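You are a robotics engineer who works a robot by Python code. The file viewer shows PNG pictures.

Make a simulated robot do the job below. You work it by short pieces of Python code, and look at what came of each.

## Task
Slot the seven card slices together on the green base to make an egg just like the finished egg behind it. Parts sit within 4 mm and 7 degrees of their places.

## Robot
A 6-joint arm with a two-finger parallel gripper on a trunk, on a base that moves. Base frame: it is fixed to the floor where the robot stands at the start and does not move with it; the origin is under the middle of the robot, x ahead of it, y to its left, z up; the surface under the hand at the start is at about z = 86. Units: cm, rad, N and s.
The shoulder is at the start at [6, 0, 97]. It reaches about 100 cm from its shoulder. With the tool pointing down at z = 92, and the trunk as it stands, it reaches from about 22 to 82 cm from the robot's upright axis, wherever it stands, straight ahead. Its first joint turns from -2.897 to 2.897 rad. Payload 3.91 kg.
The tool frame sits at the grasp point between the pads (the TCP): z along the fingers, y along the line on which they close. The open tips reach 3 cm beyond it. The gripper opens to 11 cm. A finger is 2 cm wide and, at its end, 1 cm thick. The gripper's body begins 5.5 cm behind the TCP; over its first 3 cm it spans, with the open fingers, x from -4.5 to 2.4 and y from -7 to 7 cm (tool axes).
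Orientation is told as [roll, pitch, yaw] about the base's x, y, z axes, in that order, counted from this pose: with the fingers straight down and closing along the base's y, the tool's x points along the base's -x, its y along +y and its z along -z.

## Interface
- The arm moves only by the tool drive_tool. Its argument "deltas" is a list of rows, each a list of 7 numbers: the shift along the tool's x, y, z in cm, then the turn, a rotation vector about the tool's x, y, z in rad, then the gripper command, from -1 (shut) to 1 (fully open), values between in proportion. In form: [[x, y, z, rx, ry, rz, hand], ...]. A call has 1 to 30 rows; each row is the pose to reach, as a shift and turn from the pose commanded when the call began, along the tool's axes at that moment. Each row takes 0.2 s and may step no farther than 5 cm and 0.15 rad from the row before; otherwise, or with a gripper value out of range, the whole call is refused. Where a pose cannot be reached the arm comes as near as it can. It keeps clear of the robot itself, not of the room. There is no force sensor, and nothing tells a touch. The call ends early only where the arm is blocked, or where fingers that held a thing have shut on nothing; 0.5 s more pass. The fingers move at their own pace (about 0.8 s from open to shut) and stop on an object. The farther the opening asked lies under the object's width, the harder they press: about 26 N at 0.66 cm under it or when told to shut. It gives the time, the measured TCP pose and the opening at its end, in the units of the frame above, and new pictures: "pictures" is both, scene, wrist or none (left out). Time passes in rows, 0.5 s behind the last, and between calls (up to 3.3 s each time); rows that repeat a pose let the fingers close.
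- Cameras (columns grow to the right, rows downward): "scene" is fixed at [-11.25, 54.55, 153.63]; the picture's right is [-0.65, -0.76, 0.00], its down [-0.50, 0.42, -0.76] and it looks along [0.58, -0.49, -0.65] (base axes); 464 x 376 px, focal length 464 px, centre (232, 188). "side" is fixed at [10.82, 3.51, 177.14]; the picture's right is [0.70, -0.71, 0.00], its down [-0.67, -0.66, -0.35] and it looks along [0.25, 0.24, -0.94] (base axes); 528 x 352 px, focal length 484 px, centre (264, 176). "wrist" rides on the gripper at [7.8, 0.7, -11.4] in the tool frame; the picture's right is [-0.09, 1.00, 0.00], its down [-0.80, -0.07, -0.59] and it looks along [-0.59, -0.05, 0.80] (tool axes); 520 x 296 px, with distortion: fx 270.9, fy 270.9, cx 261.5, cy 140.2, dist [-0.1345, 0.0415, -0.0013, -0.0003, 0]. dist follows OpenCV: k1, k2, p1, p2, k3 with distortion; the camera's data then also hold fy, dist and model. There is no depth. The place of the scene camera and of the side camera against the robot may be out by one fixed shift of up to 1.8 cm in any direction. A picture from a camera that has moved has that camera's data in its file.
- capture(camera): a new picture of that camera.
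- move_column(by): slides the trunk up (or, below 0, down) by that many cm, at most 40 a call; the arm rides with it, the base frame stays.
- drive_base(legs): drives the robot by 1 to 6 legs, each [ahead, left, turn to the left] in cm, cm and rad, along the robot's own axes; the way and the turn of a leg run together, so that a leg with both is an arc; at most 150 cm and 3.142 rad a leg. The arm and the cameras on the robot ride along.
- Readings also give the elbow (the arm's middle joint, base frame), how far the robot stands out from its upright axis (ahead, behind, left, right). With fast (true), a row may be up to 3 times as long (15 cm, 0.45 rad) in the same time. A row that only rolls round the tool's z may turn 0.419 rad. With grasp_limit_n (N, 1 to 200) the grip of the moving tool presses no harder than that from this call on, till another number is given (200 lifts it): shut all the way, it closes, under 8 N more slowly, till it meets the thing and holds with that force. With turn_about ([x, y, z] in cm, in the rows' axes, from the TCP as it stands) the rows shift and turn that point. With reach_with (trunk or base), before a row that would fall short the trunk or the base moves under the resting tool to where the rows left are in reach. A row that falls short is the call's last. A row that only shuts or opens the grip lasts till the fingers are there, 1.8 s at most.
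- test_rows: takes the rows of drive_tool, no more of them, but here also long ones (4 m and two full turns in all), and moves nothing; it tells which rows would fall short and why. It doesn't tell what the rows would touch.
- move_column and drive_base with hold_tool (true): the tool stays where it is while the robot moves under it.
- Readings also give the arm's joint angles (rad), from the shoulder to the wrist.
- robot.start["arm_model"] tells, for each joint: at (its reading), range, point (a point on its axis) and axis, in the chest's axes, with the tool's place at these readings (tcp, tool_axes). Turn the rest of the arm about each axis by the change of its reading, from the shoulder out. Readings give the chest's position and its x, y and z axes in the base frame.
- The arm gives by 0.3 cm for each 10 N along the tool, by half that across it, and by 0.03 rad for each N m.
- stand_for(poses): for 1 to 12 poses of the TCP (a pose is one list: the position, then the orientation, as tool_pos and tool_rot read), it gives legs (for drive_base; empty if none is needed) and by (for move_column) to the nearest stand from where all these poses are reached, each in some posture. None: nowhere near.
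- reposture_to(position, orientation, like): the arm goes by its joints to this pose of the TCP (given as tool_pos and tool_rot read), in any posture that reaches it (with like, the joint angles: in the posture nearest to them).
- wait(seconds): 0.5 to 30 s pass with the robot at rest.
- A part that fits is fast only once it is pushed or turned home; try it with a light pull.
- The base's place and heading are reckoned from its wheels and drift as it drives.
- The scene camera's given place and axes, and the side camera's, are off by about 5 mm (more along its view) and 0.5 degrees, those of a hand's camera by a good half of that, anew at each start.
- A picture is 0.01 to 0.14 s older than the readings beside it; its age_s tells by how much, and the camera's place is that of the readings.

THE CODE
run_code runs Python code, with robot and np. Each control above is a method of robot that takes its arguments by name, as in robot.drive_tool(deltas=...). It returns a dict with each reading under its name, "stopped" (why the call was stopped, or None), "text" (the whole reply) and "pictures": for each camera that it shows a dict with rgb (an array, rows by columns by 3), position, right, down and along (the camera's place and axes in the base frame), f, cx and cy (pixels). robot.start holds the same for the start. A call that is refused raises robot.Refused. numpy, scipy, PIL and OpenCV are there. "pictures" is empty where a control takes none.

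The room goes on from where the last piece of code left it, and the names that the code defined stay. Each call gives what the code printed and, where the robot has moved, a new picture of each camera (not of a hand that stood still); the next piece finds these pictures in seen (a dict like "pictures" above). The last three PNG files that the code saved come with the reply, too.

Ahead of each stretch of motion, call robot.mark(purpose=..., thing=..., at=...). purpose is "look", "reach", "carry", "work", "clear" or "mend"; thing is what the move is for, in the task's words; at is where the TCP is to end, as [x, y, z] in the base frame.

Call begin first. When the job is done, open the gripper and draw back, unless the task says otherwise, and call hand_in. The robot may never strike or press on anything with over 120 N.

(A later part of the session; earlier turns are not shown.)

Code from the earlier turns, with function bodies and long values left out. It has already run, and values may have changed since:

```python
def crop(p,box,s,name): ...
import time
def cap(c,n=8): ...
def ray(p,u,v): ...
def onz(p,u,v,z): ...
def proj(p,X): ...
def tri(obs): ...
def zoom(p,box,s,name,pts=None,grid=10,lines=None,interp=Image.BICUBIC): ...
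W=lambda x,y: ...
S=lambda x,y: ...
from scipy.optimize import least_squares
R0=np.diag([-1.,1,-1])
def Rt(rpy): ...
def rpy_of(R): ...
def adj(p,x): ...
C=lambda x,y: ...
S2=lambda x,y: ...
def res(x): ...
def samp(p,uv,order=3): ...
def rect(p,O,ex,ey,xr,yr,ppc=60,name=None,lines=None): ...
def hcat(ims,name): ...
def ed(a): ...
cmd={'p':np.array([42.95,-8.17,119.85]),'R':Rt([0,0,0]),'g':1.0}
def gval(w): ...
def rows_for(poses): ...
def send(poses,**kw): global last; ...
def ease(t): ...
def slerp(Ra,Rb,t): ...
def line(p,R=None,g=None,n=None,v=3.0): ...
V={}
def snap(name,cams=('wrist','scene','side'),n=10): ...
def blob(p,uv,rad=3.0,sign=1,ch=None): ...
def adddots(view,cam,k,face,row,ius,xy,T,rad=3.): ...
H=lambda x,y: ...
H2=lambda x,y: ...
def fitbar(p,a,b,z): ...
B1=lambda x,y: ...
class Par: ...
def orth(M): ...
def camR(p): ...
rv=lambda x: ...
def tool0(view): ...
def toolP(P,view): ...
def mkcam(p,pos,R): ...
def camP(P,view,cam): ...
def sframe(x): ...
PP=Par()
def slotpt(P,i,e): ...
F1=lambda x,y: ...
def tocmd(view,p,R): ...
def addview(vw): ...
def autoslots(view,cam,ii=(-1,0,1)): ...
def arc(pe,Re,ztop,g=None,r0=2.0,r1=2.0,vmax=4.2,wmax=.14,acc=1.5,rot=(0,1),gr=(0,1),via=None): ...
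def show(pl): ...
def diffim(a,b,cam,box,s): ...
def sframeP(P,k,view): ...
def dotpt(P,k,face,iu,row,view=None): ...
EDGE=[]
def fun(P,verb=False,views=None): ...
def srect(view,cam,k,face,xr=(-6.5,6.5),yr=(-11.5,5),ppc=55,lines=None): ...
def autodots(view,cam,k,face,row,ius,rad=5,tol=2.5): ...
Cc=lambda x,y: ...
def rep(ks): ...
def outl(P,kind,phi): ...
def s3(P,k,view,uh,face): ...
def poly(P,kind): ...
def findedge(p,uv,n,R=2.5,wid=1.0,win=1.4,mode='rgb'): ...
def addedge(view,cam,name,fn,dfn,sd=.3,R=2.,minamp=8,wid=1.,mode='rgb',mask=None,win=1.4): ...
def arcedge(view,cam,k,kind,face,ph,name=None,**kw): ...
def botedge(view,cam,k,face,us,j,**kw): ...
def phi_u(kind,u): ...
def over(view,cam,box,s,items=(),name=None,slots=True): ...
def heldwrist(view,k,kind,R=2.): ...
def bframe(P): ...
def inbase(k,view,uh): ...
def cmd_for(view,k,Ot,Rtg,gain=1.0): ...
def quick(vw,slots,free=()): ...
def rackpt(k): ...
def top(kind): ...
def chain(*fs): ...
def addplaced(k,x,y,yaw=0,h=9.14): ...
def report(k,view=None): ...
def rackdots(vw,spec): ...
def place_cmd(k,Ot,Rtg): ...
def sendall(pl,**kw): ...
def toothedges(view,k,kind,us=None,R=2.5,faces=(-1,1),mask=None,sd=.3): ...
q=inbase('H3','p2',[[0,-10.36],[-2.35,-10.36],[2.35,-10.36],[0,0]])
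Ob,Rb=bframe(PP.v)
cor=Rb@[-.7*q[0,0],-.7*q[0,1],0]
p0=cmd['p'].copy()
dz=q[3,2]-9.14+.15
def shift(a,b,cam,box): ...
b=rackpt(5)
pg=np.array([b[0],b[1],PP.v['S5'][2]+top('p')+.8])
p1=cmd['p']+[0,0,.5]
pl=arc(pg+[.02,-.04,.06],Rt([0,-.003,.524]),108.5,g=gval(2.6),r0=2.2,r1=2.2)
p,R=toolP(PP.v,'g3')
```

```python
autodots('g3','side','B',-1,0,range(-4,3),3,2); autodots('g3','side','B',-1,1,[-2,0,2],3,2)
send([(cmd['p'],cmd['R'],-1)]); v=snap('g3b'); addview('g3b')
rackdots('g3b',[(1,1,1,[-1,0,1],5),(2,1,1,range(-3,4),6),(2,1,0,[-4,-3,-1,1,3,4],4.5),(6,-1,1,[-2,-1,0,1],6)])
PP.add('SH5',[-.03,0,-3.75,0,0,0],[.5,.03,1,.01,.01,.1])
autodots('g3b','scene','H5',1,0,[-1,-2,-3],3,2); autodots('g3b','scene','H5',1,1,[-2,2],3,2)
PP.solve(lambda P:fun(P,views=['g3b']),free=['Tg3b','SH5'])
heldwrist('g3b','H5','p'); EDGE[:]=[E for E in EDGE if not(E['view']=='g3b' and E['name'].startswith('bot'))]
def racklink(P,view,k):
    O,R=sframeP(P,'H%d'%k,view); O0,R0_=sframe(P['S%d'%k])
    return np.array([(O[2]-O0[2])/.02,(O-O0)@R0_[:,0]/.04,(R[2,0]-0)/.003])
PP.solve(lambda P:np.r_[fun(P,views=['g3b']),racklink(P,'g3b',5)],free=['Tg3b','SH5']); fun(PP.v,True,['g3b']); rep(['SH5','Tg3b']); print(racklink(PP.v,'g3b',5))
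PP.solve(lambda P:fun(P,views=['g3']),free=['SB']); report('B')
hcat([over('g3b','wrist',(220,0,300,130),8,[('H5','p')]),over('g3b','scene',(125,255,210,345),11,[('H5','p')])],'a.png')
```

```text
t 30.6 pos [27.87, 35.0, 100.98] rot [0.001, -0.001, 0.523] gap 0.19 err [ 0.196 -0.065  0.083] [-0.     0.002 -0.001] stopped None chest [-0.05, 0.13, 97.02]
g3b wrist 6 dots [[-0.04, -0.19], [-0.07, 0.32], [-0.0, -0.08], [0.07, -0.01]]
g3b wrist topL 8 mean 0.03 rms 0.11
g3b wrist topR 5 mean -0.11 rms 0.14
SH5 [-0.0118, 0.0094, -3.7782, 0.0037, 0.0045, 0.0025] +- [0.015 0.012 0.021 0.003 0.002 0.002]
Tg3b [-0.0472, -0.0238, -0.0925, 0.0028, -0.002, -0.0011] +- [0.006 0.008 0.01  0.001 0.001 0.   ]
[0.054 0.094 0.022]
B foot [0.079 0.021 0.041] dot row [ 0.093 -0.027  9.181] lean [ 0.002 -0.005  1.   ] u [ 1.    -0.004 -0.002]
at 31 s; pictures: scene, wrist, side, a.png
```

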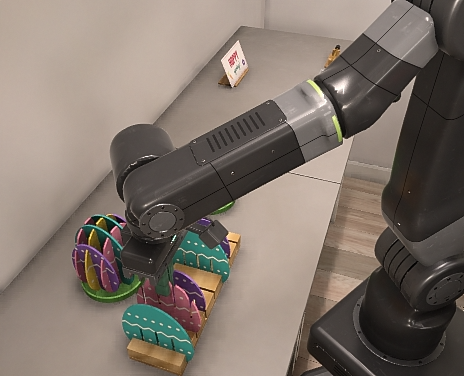

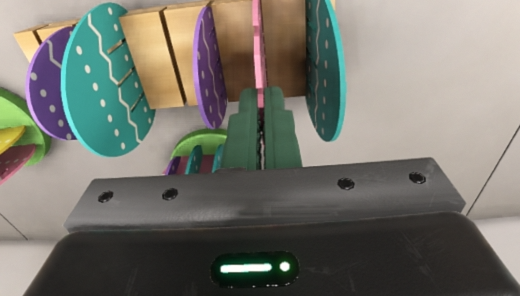

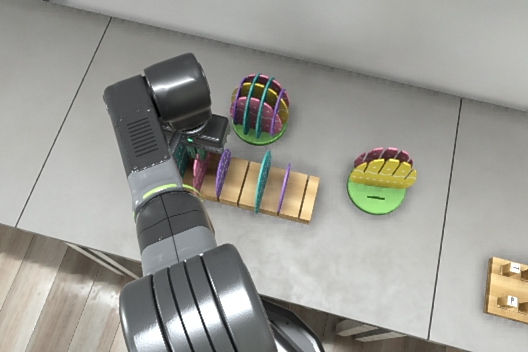

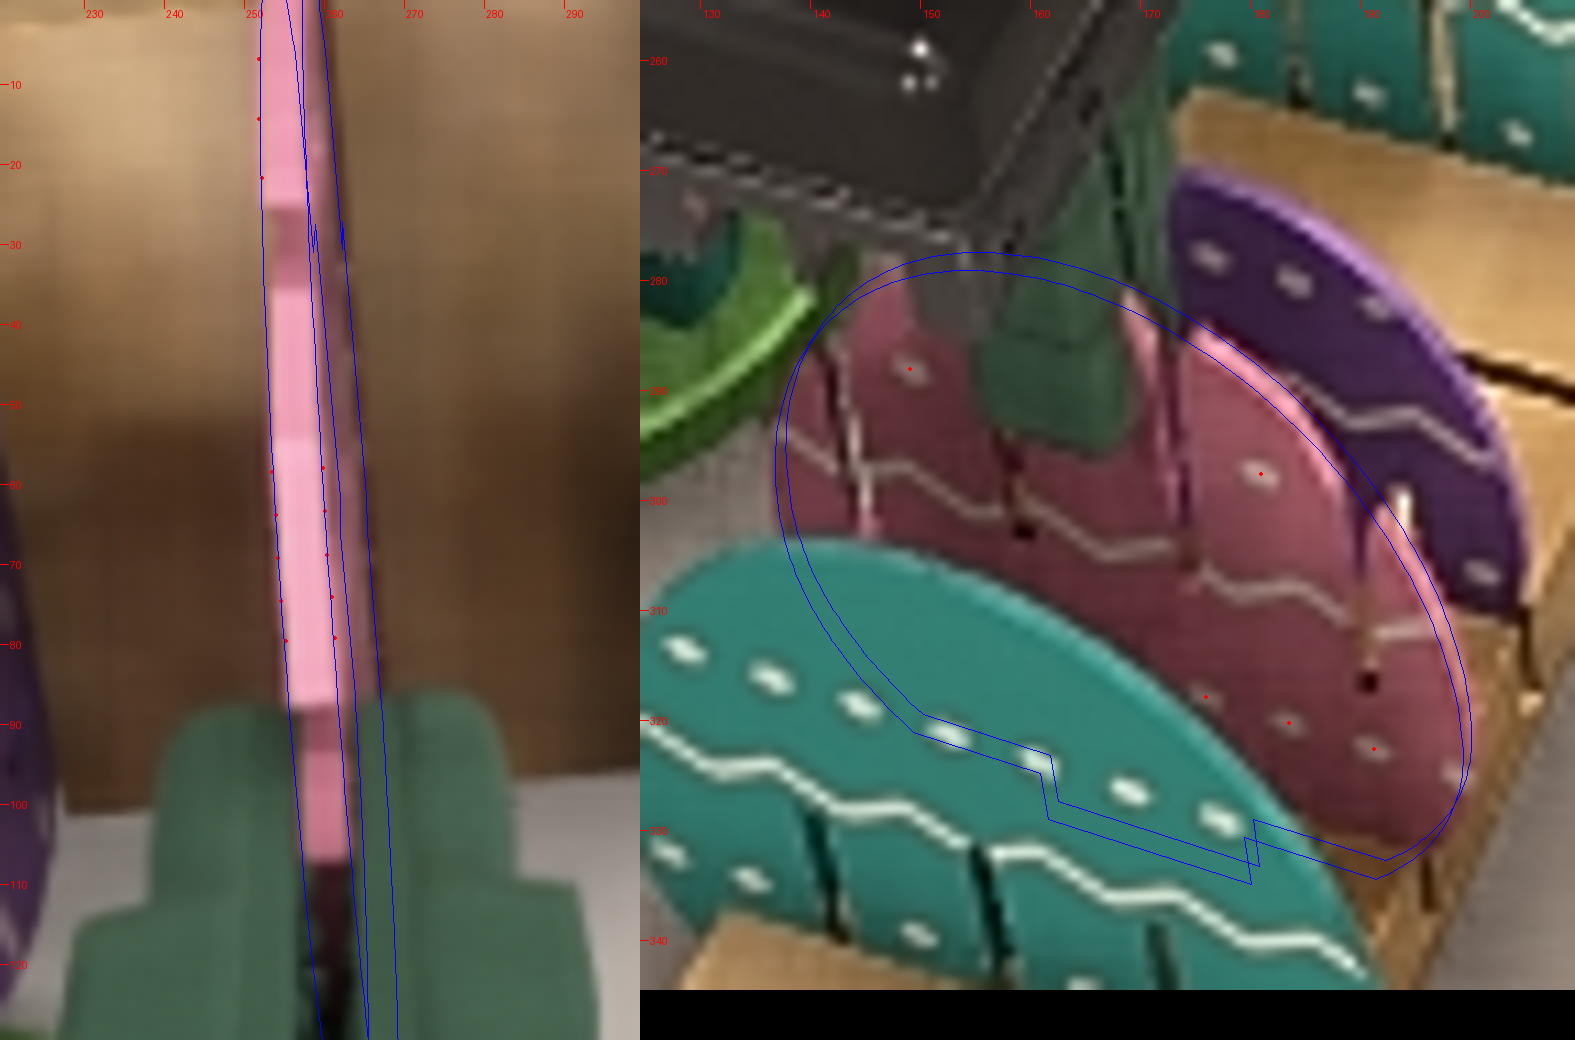

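```python
Ob,Rb=bframe(PP.v)
PP.v['SH5'][4]=.002
pc,Rc=place_cmd('H5',Ob+Rb@[0,-2.57,10.37+.7],Rb); print(pc,rpy_of(Rc))
pl=arc(pc+[0,0,.06],Rc,117.3,r0=2,r1=2,acc=.9); print(len(pl))
robot.mark(purpose='carry',thing='second pink card slice',at=[float(x) for x in pc-[0,0,1.9]])
sendall(pl); v=snap('p3'); addview('p3')
# rim of the base as a further mark
PP.add('rim',[5.8,-.1],[.3,.15])
def rimedge(view,cam,angs,**kw):
    angs=np.radians(np.asarray(angs,float))
    def f(P,a):
        O,R=bframe(P); return O+np.stack([P['rim'][0]*np.cos(a),P['rim'][0]*np.sin(a),0*a+P['rim'][1]],1)@R.T
    addedge(view,cam,'rim',lambda P,i:f(P,angs[i]),lambda P,i:f(P,angs[i]+.002),**kw)
def nofing(a): return ~((a[:,1]>80)&(np.abs(a[:,0]-260)<27+np.clip(a[:,1]-100,0,None)*.5))&(np.abs(a[:,0]-258)>12)&(a[:,1]<155)
for it in range(2):
    for vw in('p1','p1b','p1c','p2','p3'): rimedge(vw,'wrist',np.arange(-100,101,8),mask=(lambda a:nofing(a)&(a[:,0]<285)) if vw in('p2','p3') else nofing,R=2.5,sd=.35)
    for k,kind in(('A','p'),('B','y')): toothedges('p3',k,kind,R=2.2)
    PP.solve(lambda P:fun(P,views=['p1','p1b','p1c','p2','p3','g2','g3']),free=['rim','Tp3','SB','SA','Tp2'])
fun(PP.v,True,['p1','p2','p3']); rep(['rim','Tp3']); report('A'); report('B')
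print(inbase('H5','p3',[[0,-10.36],[-1.65,-10.36],[1.65,-10.36],[0,0]]))
hcat([over('p3','wrist',(220,0,365,140),7,[('H5','p'),('A','p'),('B','y')]),over('p3','scene',(175,130,245,220),11,[('H5','p'),('A','p'),('B','y')])],'a.png')
hcat([zoom(V[q]['wrist'],(235,0,285,130),8,None) for q in('g3b','p3')],'b.png')
```

```text
[ 47.953   7.695 102.335] [-0.002 -0.002 -0.941]
23
t 36.1 pos [48.11, 7.6, 102.4] rot [-0.001, -0.004, -0.941] gap 0.17 err [ 0.157 -0.095  0.005] [-0.001 -0.002 -0.   ] stopped None chest [-0.01, 0.07, 96.93]
p1 scene arcH0_-1_1.3 9 mean 0.42 rms 0.74
p1 scene arcH0_1_-2.1 8 mean 0.33 rms 0.66
p2 wrist toothA-1 11 mean 0.01 rms 0.11
p2 wrist toothA1 11 mean 0.01 rms 0.13
p1 wrist rim 20 mean -0.06 rms 0.44
p2 wrist rim 8 mean 0.03 rms 0.56
p3 wrist rim 7 mean -0.06 rms 0.78
p3 wrist toothA-1 11 mean -0.05 rms 0.10
p3 wrist toothA1 11 mean 0.14 rms 0.40
p3 wrist toothB-1 11 mean -0.06 rms 0.26
p3 wrist toothB1 11 mean 0.03 rms 0.14
rim [5.7815, -0.2591] +- [0.011 0.031]
Tp3 [0.0129, 0.0178, 0.0149, 0.001, -0.0006, -0.0003] +- [0.025 0.02  0.034 0.001 0.001 0.001]
A foot [-0.006  2.685  0.019] dot row [0.018 2.664 9.159] lean [ 0.003 -0.002  1.   ] u [ 1.    -0.008 -0.003]
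B foot [ 0.094  0.045 -0.05 ] dot row [0.115 0.029 9.09 ] lean [ 0.002 -0.002  1.   ] u [ 1.    -0.002 -0.002]
[[ 0.086 -2.506  0.778]
 [-1.564 -2.505  0.782]
 [ 1.736 -2.506  0.775]
 [ 0.107 -2.536 11.138]]
at 36 s; pictures: scene, wrist, side, a.png, b.png
```

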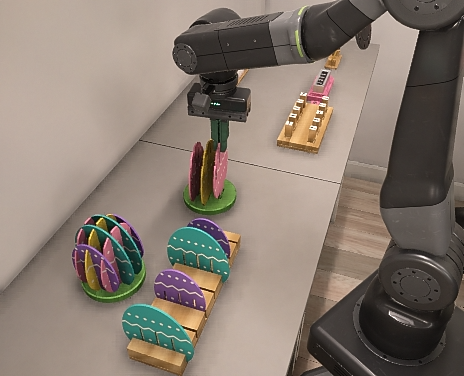

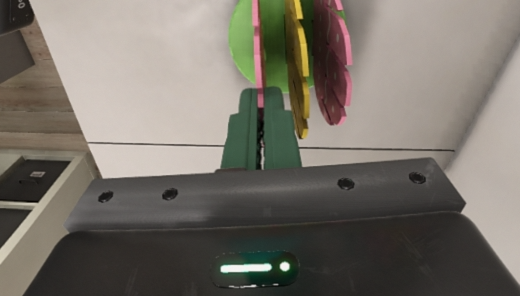

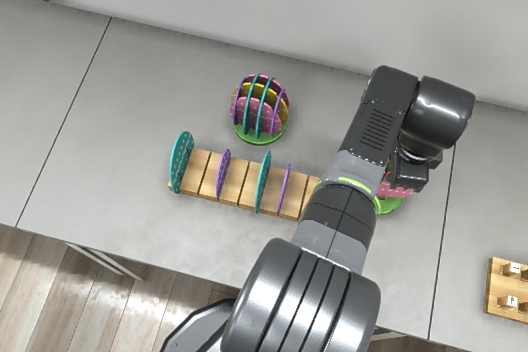

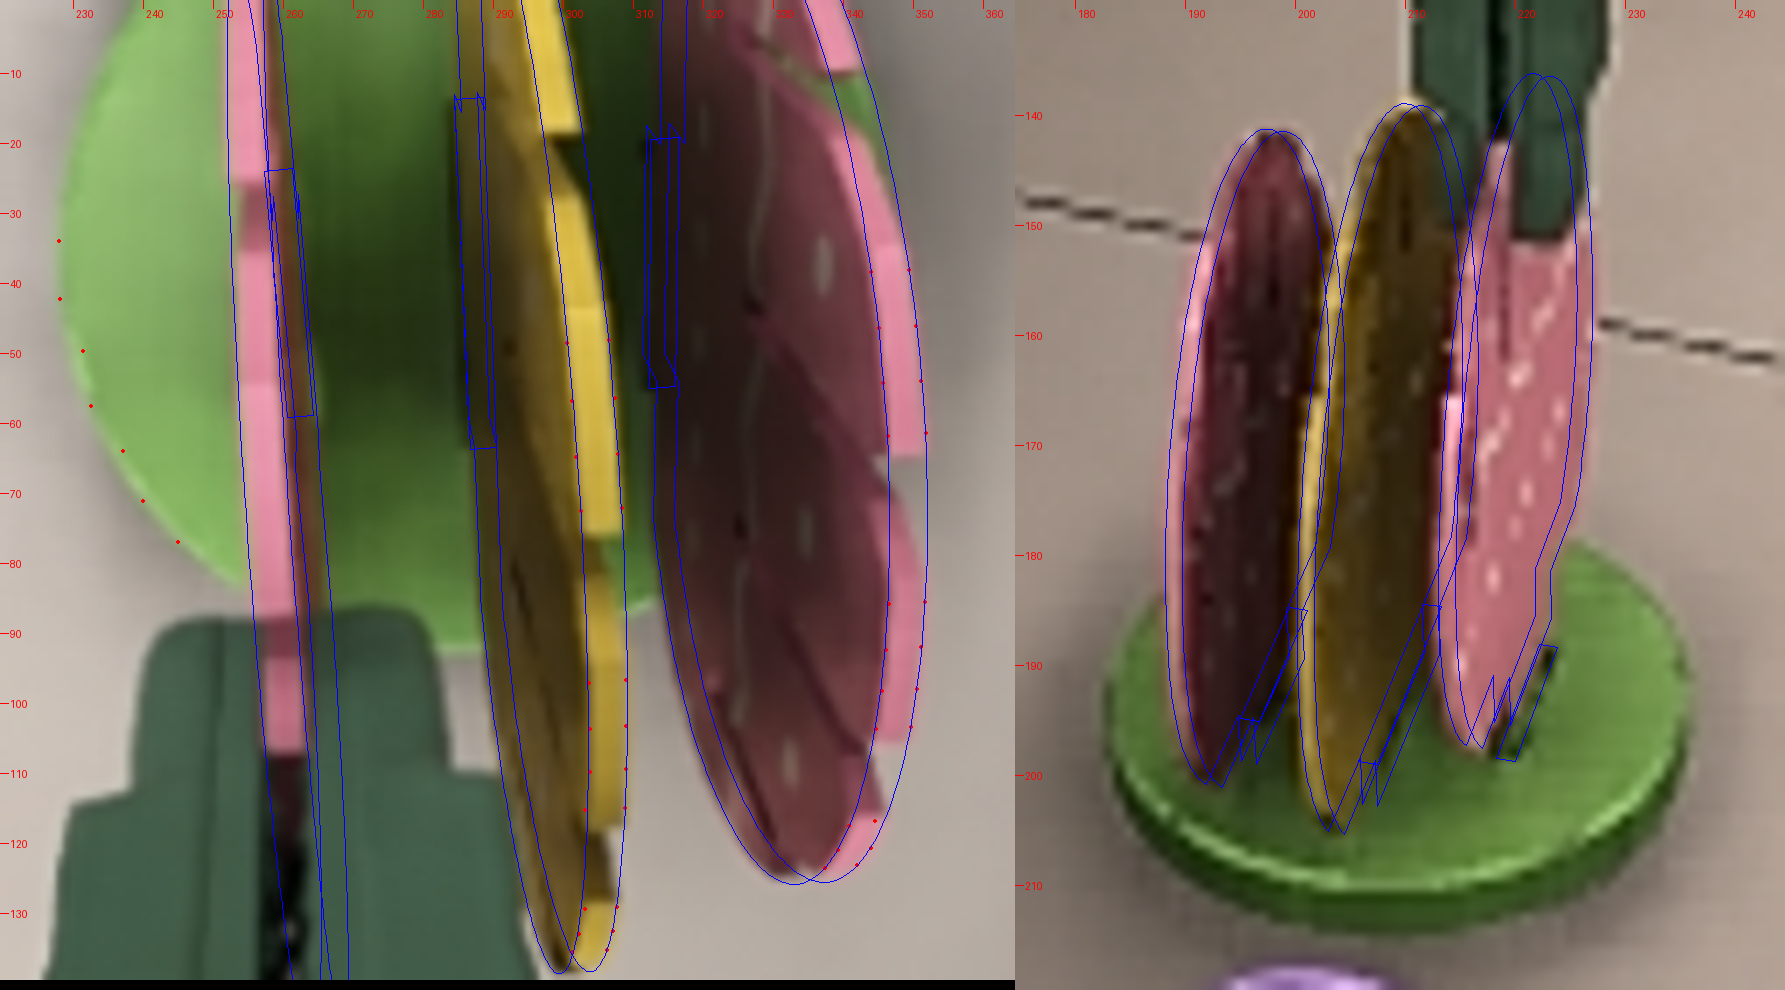

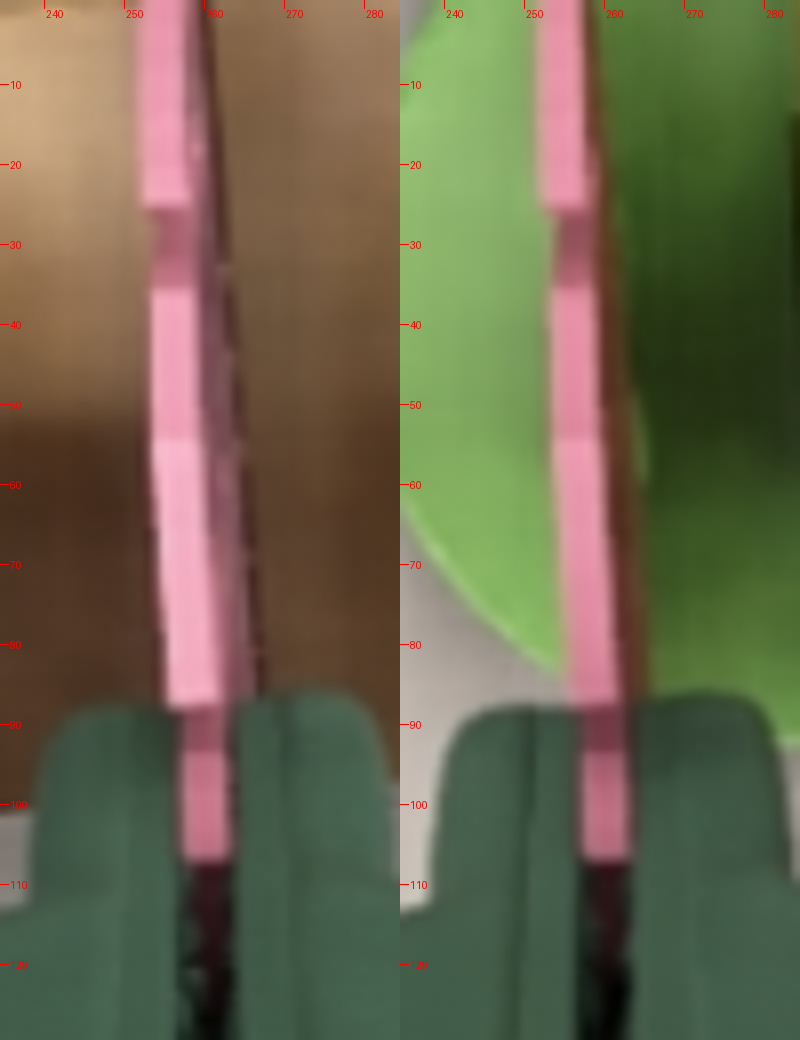

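```python
PP.add('cy',[.76,3.77,1.77,3.42,3.15,2.5,4.2,1.2],[.1,.1]*4); PP.add('cp',[.76,2.86,1.75,2.5,3.1,1.45,4.18,-.15],[.1,.1]*4)
def corners(view,k,kind,js,R=2.,mask=None,sd=.25,cam='wrist',minamp=6):
    """edges across the card's thickness at tooth corners; j=+-1..4"""
    js=np.array(js)
    def f(P,j,face):
        c=P['c'+kind].reshape(4,2)[np.abs(j)-1]*np.stack([np.sign(j),1+0*j],1); return s3(P,k,view,c,face+0.*j)
    addedge(view,cam,'cor%s'%k,lambda P,i:f(P,js[i],0),lambda P,i:f(P,js[i],.1),R=R,mask=mask,sd=sd,wid=.8,minamp=minamp)
# drop the poorly matched outline edges, keep the rest
EDGE[:]=[E for E in EDGE if E['name'] not in('arc4_-1_-0.9','arc6_-1_-1.7','arcH0_-1_-1.8','arcH0_1_-2.1','arcH0_-1_1.3')]
for E in EDGE:
    if E['name']=='rim': E['sd']=.6
heldwrist('p3','H5','p'); EDGE[:]=[E for E in EDGE if not(E['view']=='p3' and E['name'].startswith('bot'))]
def extra(P):
    r=[racklink(P,'g3b',5),racklink(P,'g2b',3),[(P['SA'][2]-P['SB'][2])/.03]]
    for k in('A','B','C'):
        if 'S'+k in P and k!='A': r.append([(P['SA'][2]-P['S'+k][2])/.05])
    return np.concatenate(r)
for k in('SH0','SH3','SH5'): PP.s[k][3:5]=.004
for it in range(2):
    corners('g1',3,'y',[-2,1,3]); corners('h1',3,'y',[-2,1,3]); corners('h1',0,'p',[-4,-3,-2,3]); corners('g2',5,'p',[-4,-2,1,3]); corners('g2',3,'y',[-4,-2,-1,1,3]); corners('g3',5,'p',[-4,-2,1,3])
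    corners('c1','H0','p',[-4,-3,-2,-1]); corners('g2b','H3','y',[-4,-2,-1]); corners('p2','H3','y',[-4,-2,-1]); corners('g3b','H5','p',[-4,-2,-1]); corners('p3','H5','p',[-4,-2,-1])
    for vw in('p2','p2c','p3'): corners(vw,'A','p',[-4,-2,1])
    corners('p3','B','y',[-4,-2,1])
    t0=time.time(); o=PP.solve(lambda P:np.r_[fun(P),extra(P)],max_nfev=8); print(o.cost,time.time()-t0)
fun(PP.v,True); rep(['he','scene','base','egg','cy','cp','SH0','SH3','SH5','Tp3','th']); report('A'); report('B')
for k,vw in(('H0','p1c'),('H3','p2c'),('H5','p3')): print(inbase(k,vw,[[0,-10.36],[-1.65,-10.36],[1.65,-10.36],[0,0]]))
```

```text
217.7174910192598 13.656894207000732
223.03651078677407 13.263352870941162
h1 wrist 2 dots [[0.04, -0.13], [0.03, 0.07], [0.03, -0.0], [0.02, -0.05], [0.05, -0.01], [0.04, -0.02], [0.08, 0.07], [-0.1, -0.16], [-0.03, -0.36]]
g1 wrist 2 dots [[0.01, -0.05], [-0.1, 0.02], [-0.07, 0.23], [-0.02, 0.02], [-0.07, 0.0], [-0.0, -0.02], [0.0, 0.02], [-0.06, 0.17], [0.01, -0.56], [0.03, 0.06]]
g2 wrist A dots [[-0.09, 0.13], [-0.1, -0.07], [0.07, -0.08], [0.04, -0.09], [-0.12, 0.04], [0.05, 0.03], [-0.04, 0.08], [0.42, 0.02], [-0.07, -0.17]]
g3 wrist 6 dots [[-0.07, -0.15], [-0.1, 0.34], [0.06, -0.05], [0.06, -0.08]]
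g3b wrist 6 dots [[-0.03, -0.16], [-0.07, 0.34], [-0.02, -0.07], [0.03, -0.01]]
g1 wrist arc2_-1_-0.9 13 mean 0.06 rms 0.10
g1 wrist arc2_1_-0.9 14 mean -0.03 rms 0.15
g1 wrist arc2_-1_1.1 8 mean -0.07 rms 0.16
h1 wrist arc2_-1_-0.5 10 mean 0.06 rms 0.09
h1 wrist arc2_1_-0.5 10 mean -0.11 rms 0.13
g1 wrist arc1_-1_-1.0 11 mean -0.07 rms 0.38
g1 wrist arc1_1_-1.0 11 mean 0.04 rms 0.19
h1 wrist arc4_1_-0.9 10 mean -0.03 rms 0.07
start scene arc6_1_1.2 8 mean -0.06 rms 0.69
c1 scene arcH0_1_1.3 10 mean -0.01 rms 0.21
c1 scene botH0_1_5 4 mean -0.28 rms 0.80
c1 scene botH0_1_4 4 mean -0.01 rms 0.05
c1 wrist topL 9 mean -0.01 rms 0.11
c1 wrist topR 6 mean 0.02 rms 0.14
c1 wrist botH0_1_5 8 mean 0.11 rms 0.34
c1 wrist botH0_1_4 4 mean -0.06 rms 0.09
g2b wrist topL 8 mean 0.05 rms 0.10
g2b wrist topR 4 mean -0.22 rms 0.27
p2 wrist toothA-1 11 mean -0.00 rms 0.10
p2 wrist toothA1 11 mean 0.03 rms 0.13
p2c wrist toothA-1 11 mean 0.10 rms 0.55
p2c wrist toothA1 11 mean 0.00 rms 0.11
p2d wrist toothA-1 11 mean 0.09 rms 0.55
p2d wrist toothA1 11 mean 0.01 rms 0.11
g3b wrist topL 8 mean -0.00 rms 0.10
g3b wrist topR 5 mean -0.07 rms 0.11
p1 wrist rim 20 mean -0.05 rms 0.42
p1b wrist rim 19 mean -0.09 rms 0.63
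p1c wrist rim 18 mean 0.01 rms 0.47
p2 wrist rim 8 mean 0.04 rms 0.57
p3 wrist rim 7 mean -0.04 rms 0.77
p3 wrist toothA-1 11 mean -0.06 rms 0.09
p3 wrist toothA1 11 mean 0.15 rms 0.40
p3 wrist toothB-1 11 mean -0.08 rms 0.26
p3 wrist toothB1 11 mean 0.06 rms 0.16
p3 wrist topL 8 mean 0.07 rms 0.15
p3 wrist topR 5 mean -0.09 rms 0.13
g1 wrist cor3 3 mean -0.04 rms 0.10
h1 wrist cor3 3 mean -0.18 rms 0.53
h1 wrist cor0 3 mean 0.01 rms 0.11
g2 wrist cor5 4 mean -0.04 rms 0.22
g2 wrist cor3 5 mean 0.15 rms 0.59
g3 wrist cor5 4 mean -0.03 rms 0.25
c1 wrist corH0 4 mean -0.00 rms 0.09
g2b wrist corH3 3 mean -0.01 rms 0.07
p2 wrist corH3 3 mean 0.09 rms 0.15
g3b wrist corH5 3 mean -0.02 rms 0.02
p3 wrist corH5 3 mean 0.02 rms 0.13
p2 wrist corA 3 mean 0.14 rms 0.55
p2c wrist corA 3 mean -0.02 rms 0.16
p3 wrist corA 3 mean 0.02 rms 0.08
p3 wrist corB 3 mean -0.01 rms 0.10
he [0.0594, -0.0366, -0.1653, -0.001, 0.0006, 0.0001] +- [0.034 0.025 0.045 0.001 0.001 0.001]
scene [0.3224, 0.5504, 0.415, 0.0001, -0.0027, -0.009] +- [0.098 0.105 0.106 0.001 0.001 0.001]
base [50.0116, 9.2116, 87.4661, 2.2039] +- [0.026 0.026 0.051 0.002]
egg [5.9043, -4.9805, 8.8324, 6.777, -9.1712, -10.3867] +- [0.021 0.083 0.087 0.324 0.06  0.066]
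cy [0.7816, 3.7706, 1.7042, 3.4056, 2.996, 2.5434, 4.2754, 1.1931] +- [0.007 0.019 0.036 0.074 0.057 0.072 0.026 0.096]
cp [0.7689, 2.8599, 1.738, 2.5208, 3.1276, 1.3454, 4.2734, -0.1735] +- [0.008 0.018 0.036 0.079 0.012 0.022 0.022 0.094]
SH0 [0.0379, -0.0069, -4.5289, 0.0002, 0.0003, -0.004] +- [0.033 0.015 0.061 0.002 0.001 0.003]
SH3 [0.0524, -0.002, -4.3529, 0.0023, 0.0004, 0.0064] +- [0.029 0.016 0.051 0.002 0.002 0.002]
SH5 [-0.0075, 0.0044, -3.8128, 0.0023, 0.0017, 0.0002] +- [0.029 0.016 0.051 0.003 0.002 0.002]
Tp3 [-0.0072, 0.0265, 0.0233, 0.0004, -0.0002, -0.0001] +- [0.025 0.022 0.032 0.001 0.001 0.001]
th [0.3201] +- [0.003]
A foot [-0.039  2.669  0.058] dot row [-0.017  2.657  9.198] lean [ 0.002 -0.001  1.   ] u [ 1.    -0.008 -0.002]
B foot [0.054 0.013 0.05 ] dot row [0.067 0.012 9.19 ] lean [ 0.001 -0.     1.   ] u [ 1.    -0.004 -0.001]
[[-0.014  2.628 -1.197]
 [-1.664  2.641 -1.192]
 [ 1.635  2.614 -1.202]
 [ 0.015  2.598  9.163]]
[[ 0.001  0.048 -1.013]
 [-1.649  0.05  -1.015]
 [ 1.651  0.045 -1.012]
 [-0.006  0.014  9.347]]
[[ 0.1   -2.52   0.773]
 [-1.55  -2.519  0.772]
 [ 1.75  -2.521  0.773]
 [ 0.096 -2.54  11.133]]
at 36 s; pictures: none, as the robot has not moved
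```

```python
Ob,Rb=bframe(PP.v)
cor=Rb@[-.085,-.05,0]
p0=cmd['p'].copy(); dz=11.133-9.2+.2
robot.mark(purpose='work',thing='second pink card slice',at=[float(x) for x in p0+cor-[0,0,dz]])
pl=[(p0+cor*min(1,(i+1)/2)-[0,0,dz*ease((i+1)/7)],cmd['R'],-1) for i in range(7)]
send(pl); v=snap('p3c'); addview('p3c')
for it in range(2):
    for k,kind in(('A','p'),('B','y')): toothedges('p3c',k,kind,R=2.2); corners('p3c',k,kind,[-4,-2,1],R=2.5)
    rimedge('p3c','wrist',np.arange(-100,101,8),mask=lambda a:nofing(a)&(a[:,0]<285),R=2.5,sd=.6)
    PP.solve(lambda P:fun(P,views=['p3c']),free=['Tp3c'])
print(inbase('H5','p3c',[[0,-10.36],[-1.65,-10.36],[1.65,-10.36],[0,0]]),shift('p3','p3c','wrist',(252,20,262,118)))
hcat([over('p3c','wrist',(220,0,365,145),7,[('H5','p'),('A','p'),('B','y')]),over('p3c','scene',(175,130,245,220),11,[('H5','p'),('A','p'),('B','y')])],'a.png')
```

```text
t 37.8 pos [48.01, 7.67, 100.55] rot [0.001, -0.003, -0.941] gap 0.17 err [ 0.148 -0.064  0.288] [ 0.001 -0.003 -0.   ] stopped None chest [-0.04, 0.05, 96.94]
[[-0.028 -2.583 -1.097]
 [-1.678 -2.58  -1.096]
 [ 1.622 -2.585 -1.098]
 [-0.02  -2.626  9.263]] [-0.01   0.069]
at 38 s; pictures: scene, wrist, side, a.png
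```

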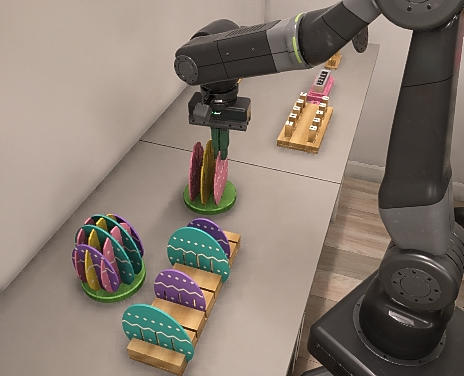

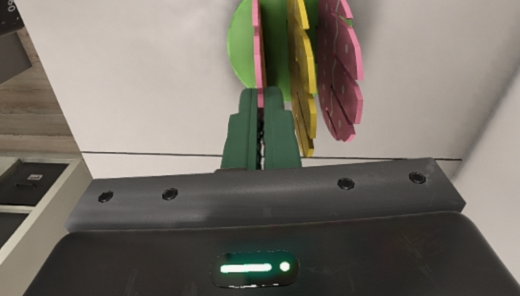

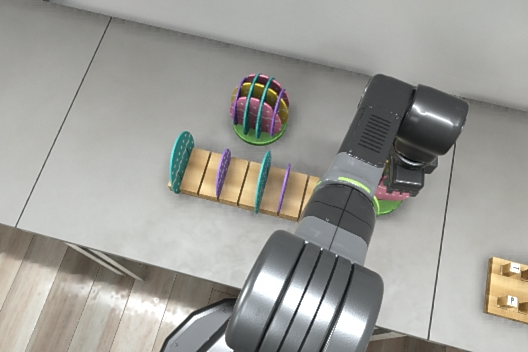

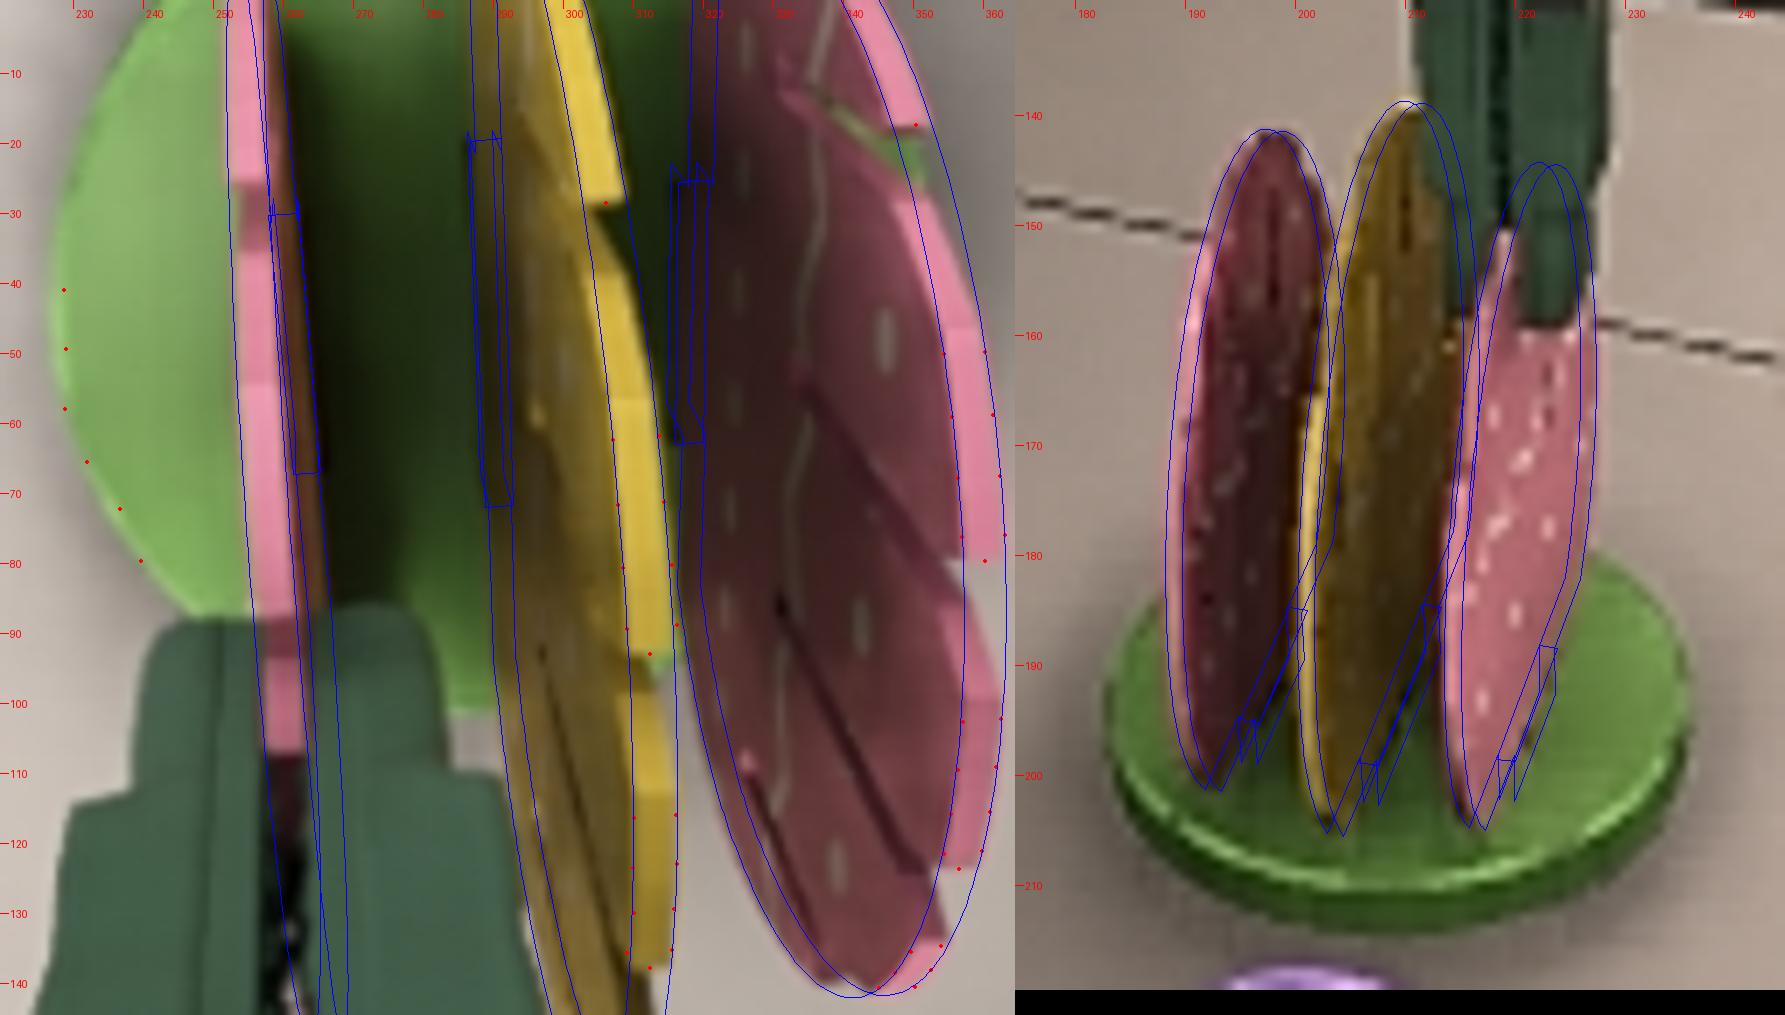

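```python
def frect(view,cam,y,ppc=90):
    p,R=toolP(PP.v,view); Ru=R@R0; c=camP(PP.v,view,cam); c['cx']+=PP.v['pp'][0]; c['cy']+=PP.v['pp'][1]
    return rect(c,p+Ru[:,1]*y,Ru[:,0],Ru[:,2],(-2.4,2.4),(-4.5,4),ppc,lines=[[(-1,4),(-1,-3),(1,-3),(1,4)]])
hcat([frect('g1','scene',1.1),frect('g1','scene',1.6),frect('g2b','scene',1.1),frect('g2b','scene',1.6)],'a.png')
hcat([frect('start','wrist',-5.5),frect('start','wrist',5.5),frect('start','scene',-5.5),frect('start','scene',7.0)],'b.png')
p,R=toolP(PP.v,'p3'); Ru=R@R0; c=camP(PP.v,'p3','wrist')
rect(c,p-Ru[:,0],Ru[:,1],Ru[:,2],(-3,3),(-4,4),100).save('c.png')
```

```text
at 38 s; pictures: a.png, b.png, c.png
```

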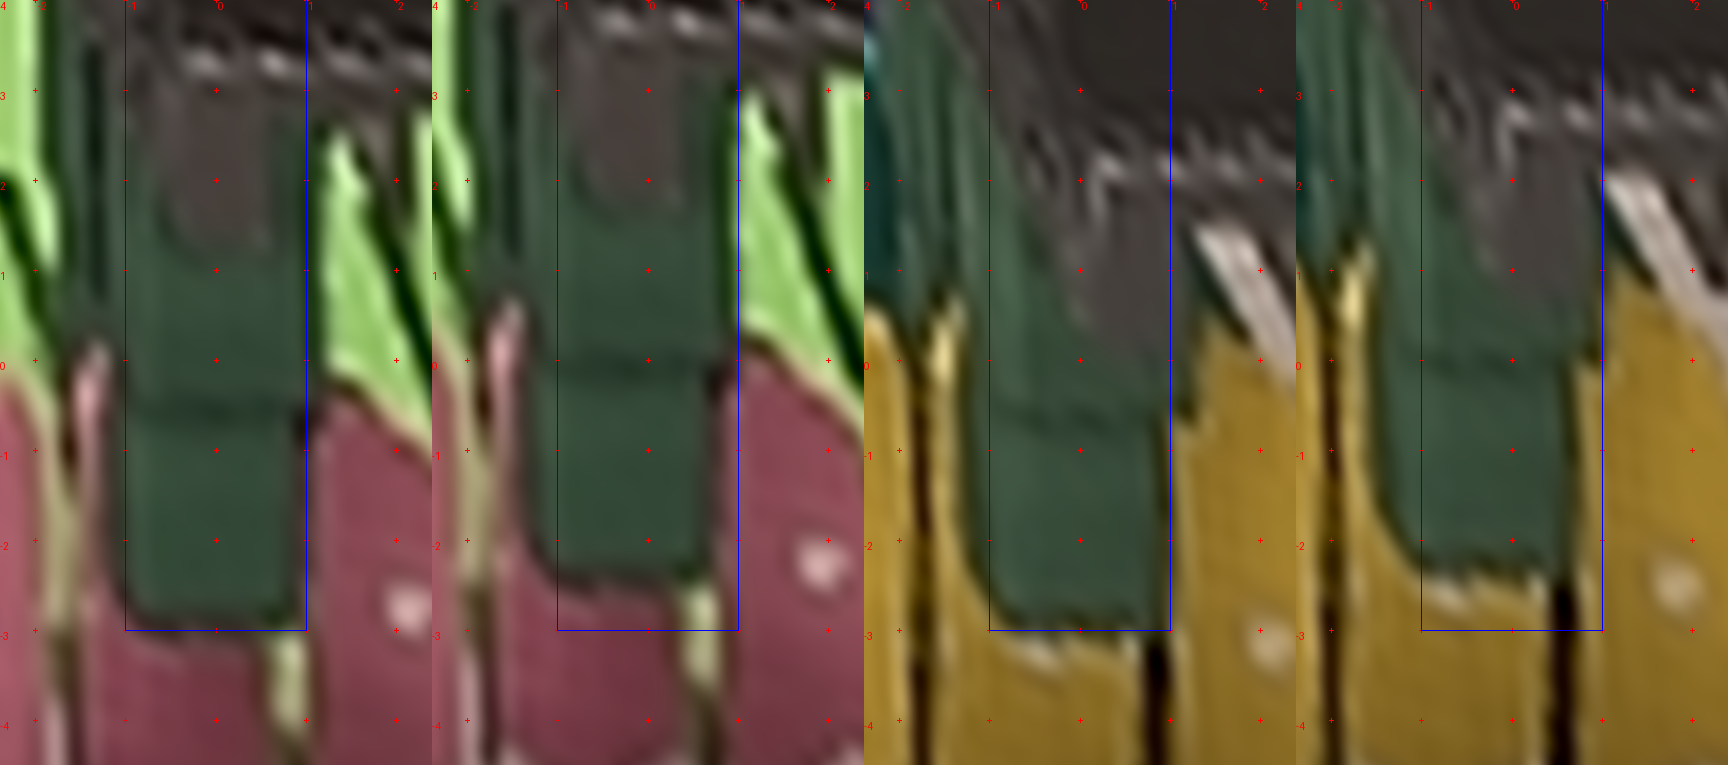

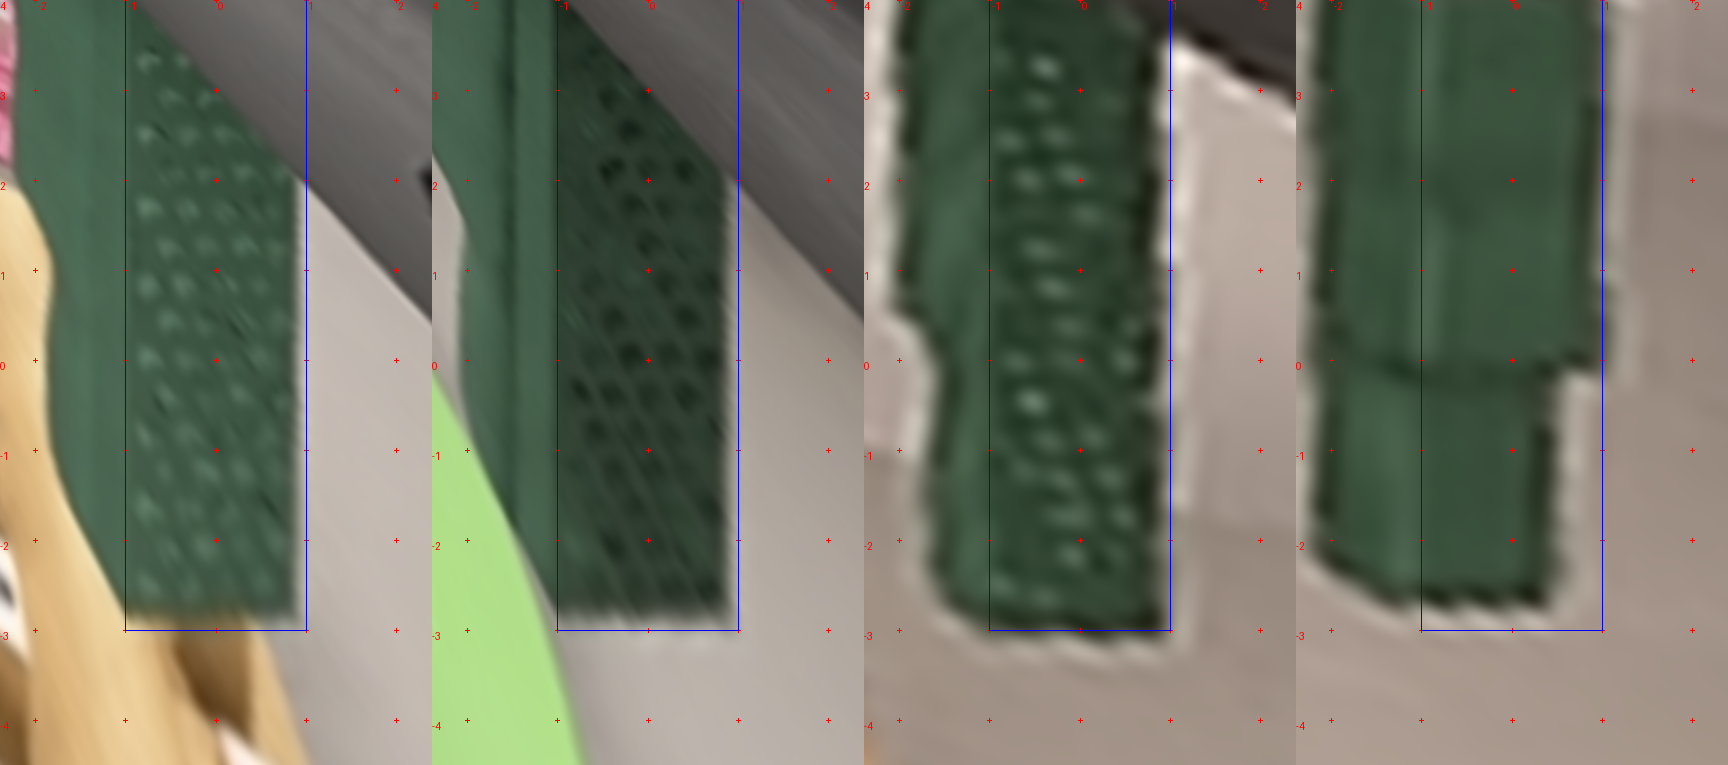

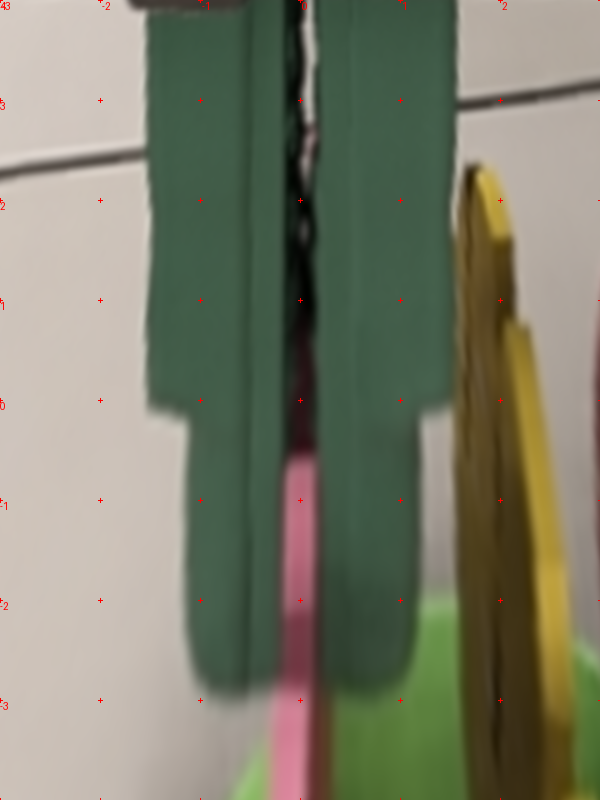

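```python
yR=PP.v['rack'][2]
def grasp_pt(k,h): 
    b=rackpt(k); O,R=sframe(PP.v['S%d'%k]); b=b+ed(yR)*((O-b)@ed(yR))-1.3*ed(yR); return np.array([b[0],b[1],O[2]+h])
pg=grasp_pt(1,2.2); print(pg)
robot.mark(purpose='clear',thing='second pink card slice',at=[float(x) for x in cmd['p']+[0,0,4]])
p1=cmd['p']+[0,0,.2]
send([(p1,cmd['R'],-1),(p1,cmd['R'],gval(1.3))])
robot.mark(purpose='reach',thing='purple card slice',at=[float(x) for x in pg])
pl=arc(pg+[.0,-.04,.08],Rt([0,-.001,yR]),107.5,g=gval(2.2),r0=2,r1=2.5,acc=1.2); show(pl)
sendall(pl); v=snap('g4'); addview('g4')
addplaced('C',0,-2.6,h=9.19)
rackdots('g4',[(2,-1,1,[-2,-1,0,1],6)])
p,R=toolP(PP.v,'g4'); print(p,rpy_of(R),rackpt(1),(rackpt(1)-p)@R@R0); fun(PP.v,True,['g4'])
over('g4','wrist',(0,0,520,230),3.4,[('A','p'),('B','y'),('C','p')],'a.png')
over('g4','side',(340,135,425,220),11,[('A','p'),('B','y'),('C','p')],'b.png')
```

```text
[34.556 20.651 98.117]
t 38.9 pos [48.02, 7.75, 100.45] rot [-0.001, -0.004, -0.941] gap 1.31 err [ 0.158  0.016 -0.012] [-0.001 -0.002 -0.   ] stopped None chest [-0.01, 0.08, 96.92]
[ 47.862   7.734 101.194] -0.941 1.3
[ 47.862   7.734 103.028] -0.941 1.3
[ 47.796   7.798 105.965] -0.934 1.3
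[ 46.61    8.945 107.075] -0.803 1.38
[ 45.384  10.132 107.383] -0.668 1.47
[ 44.158  11.319 107.489] -0.533 1.55
[ 42.932  12.505 107.5  ] -0.398 1.63
[ 41.706  13.692 107.5  ] -0.263 1.72
[ 40.479  14.878 107.5  ] -0.128 1.8
[ 39.253  16.065 107.5  ] 0.007 1.88
[ 38.027  17.252 107.474] 0.141 1.97
[ 36.801  18.438 107.306] 0.276 2.05
[ 35.575  19.625 106.839] 0.411 2.13
[ 34.557  20.609 105.086] 0.523 2.2
[ 34.556  20.611 102.198] 0.523 2.2
[ 34.556  20.611 100.089] 0.523 2.2
[34.556 20.611 98.762] 0.523 2.2
[34.556 20.611 98.197] 0.523 2.2
t 43.0 pos [34.64, 20.69, 98.29] rot [-0.004, -0.001, 0.526] gap 2.31 err [0.084 0.079 0.093] [-0.003 -0.002  0.003] stopped None chest [-0.06, 0.1, 96.93]
skip g4 wrist 2 1 1 [329.949 138.26 ] None
[34.54  20.705 98.228] [-0.003  0.002  0.525] [35.678 21.298 87.8  ] [  1.304  -0.021 -10.426]
at 43 s; pictures: scene, wrist, side, a.png, b.png
```

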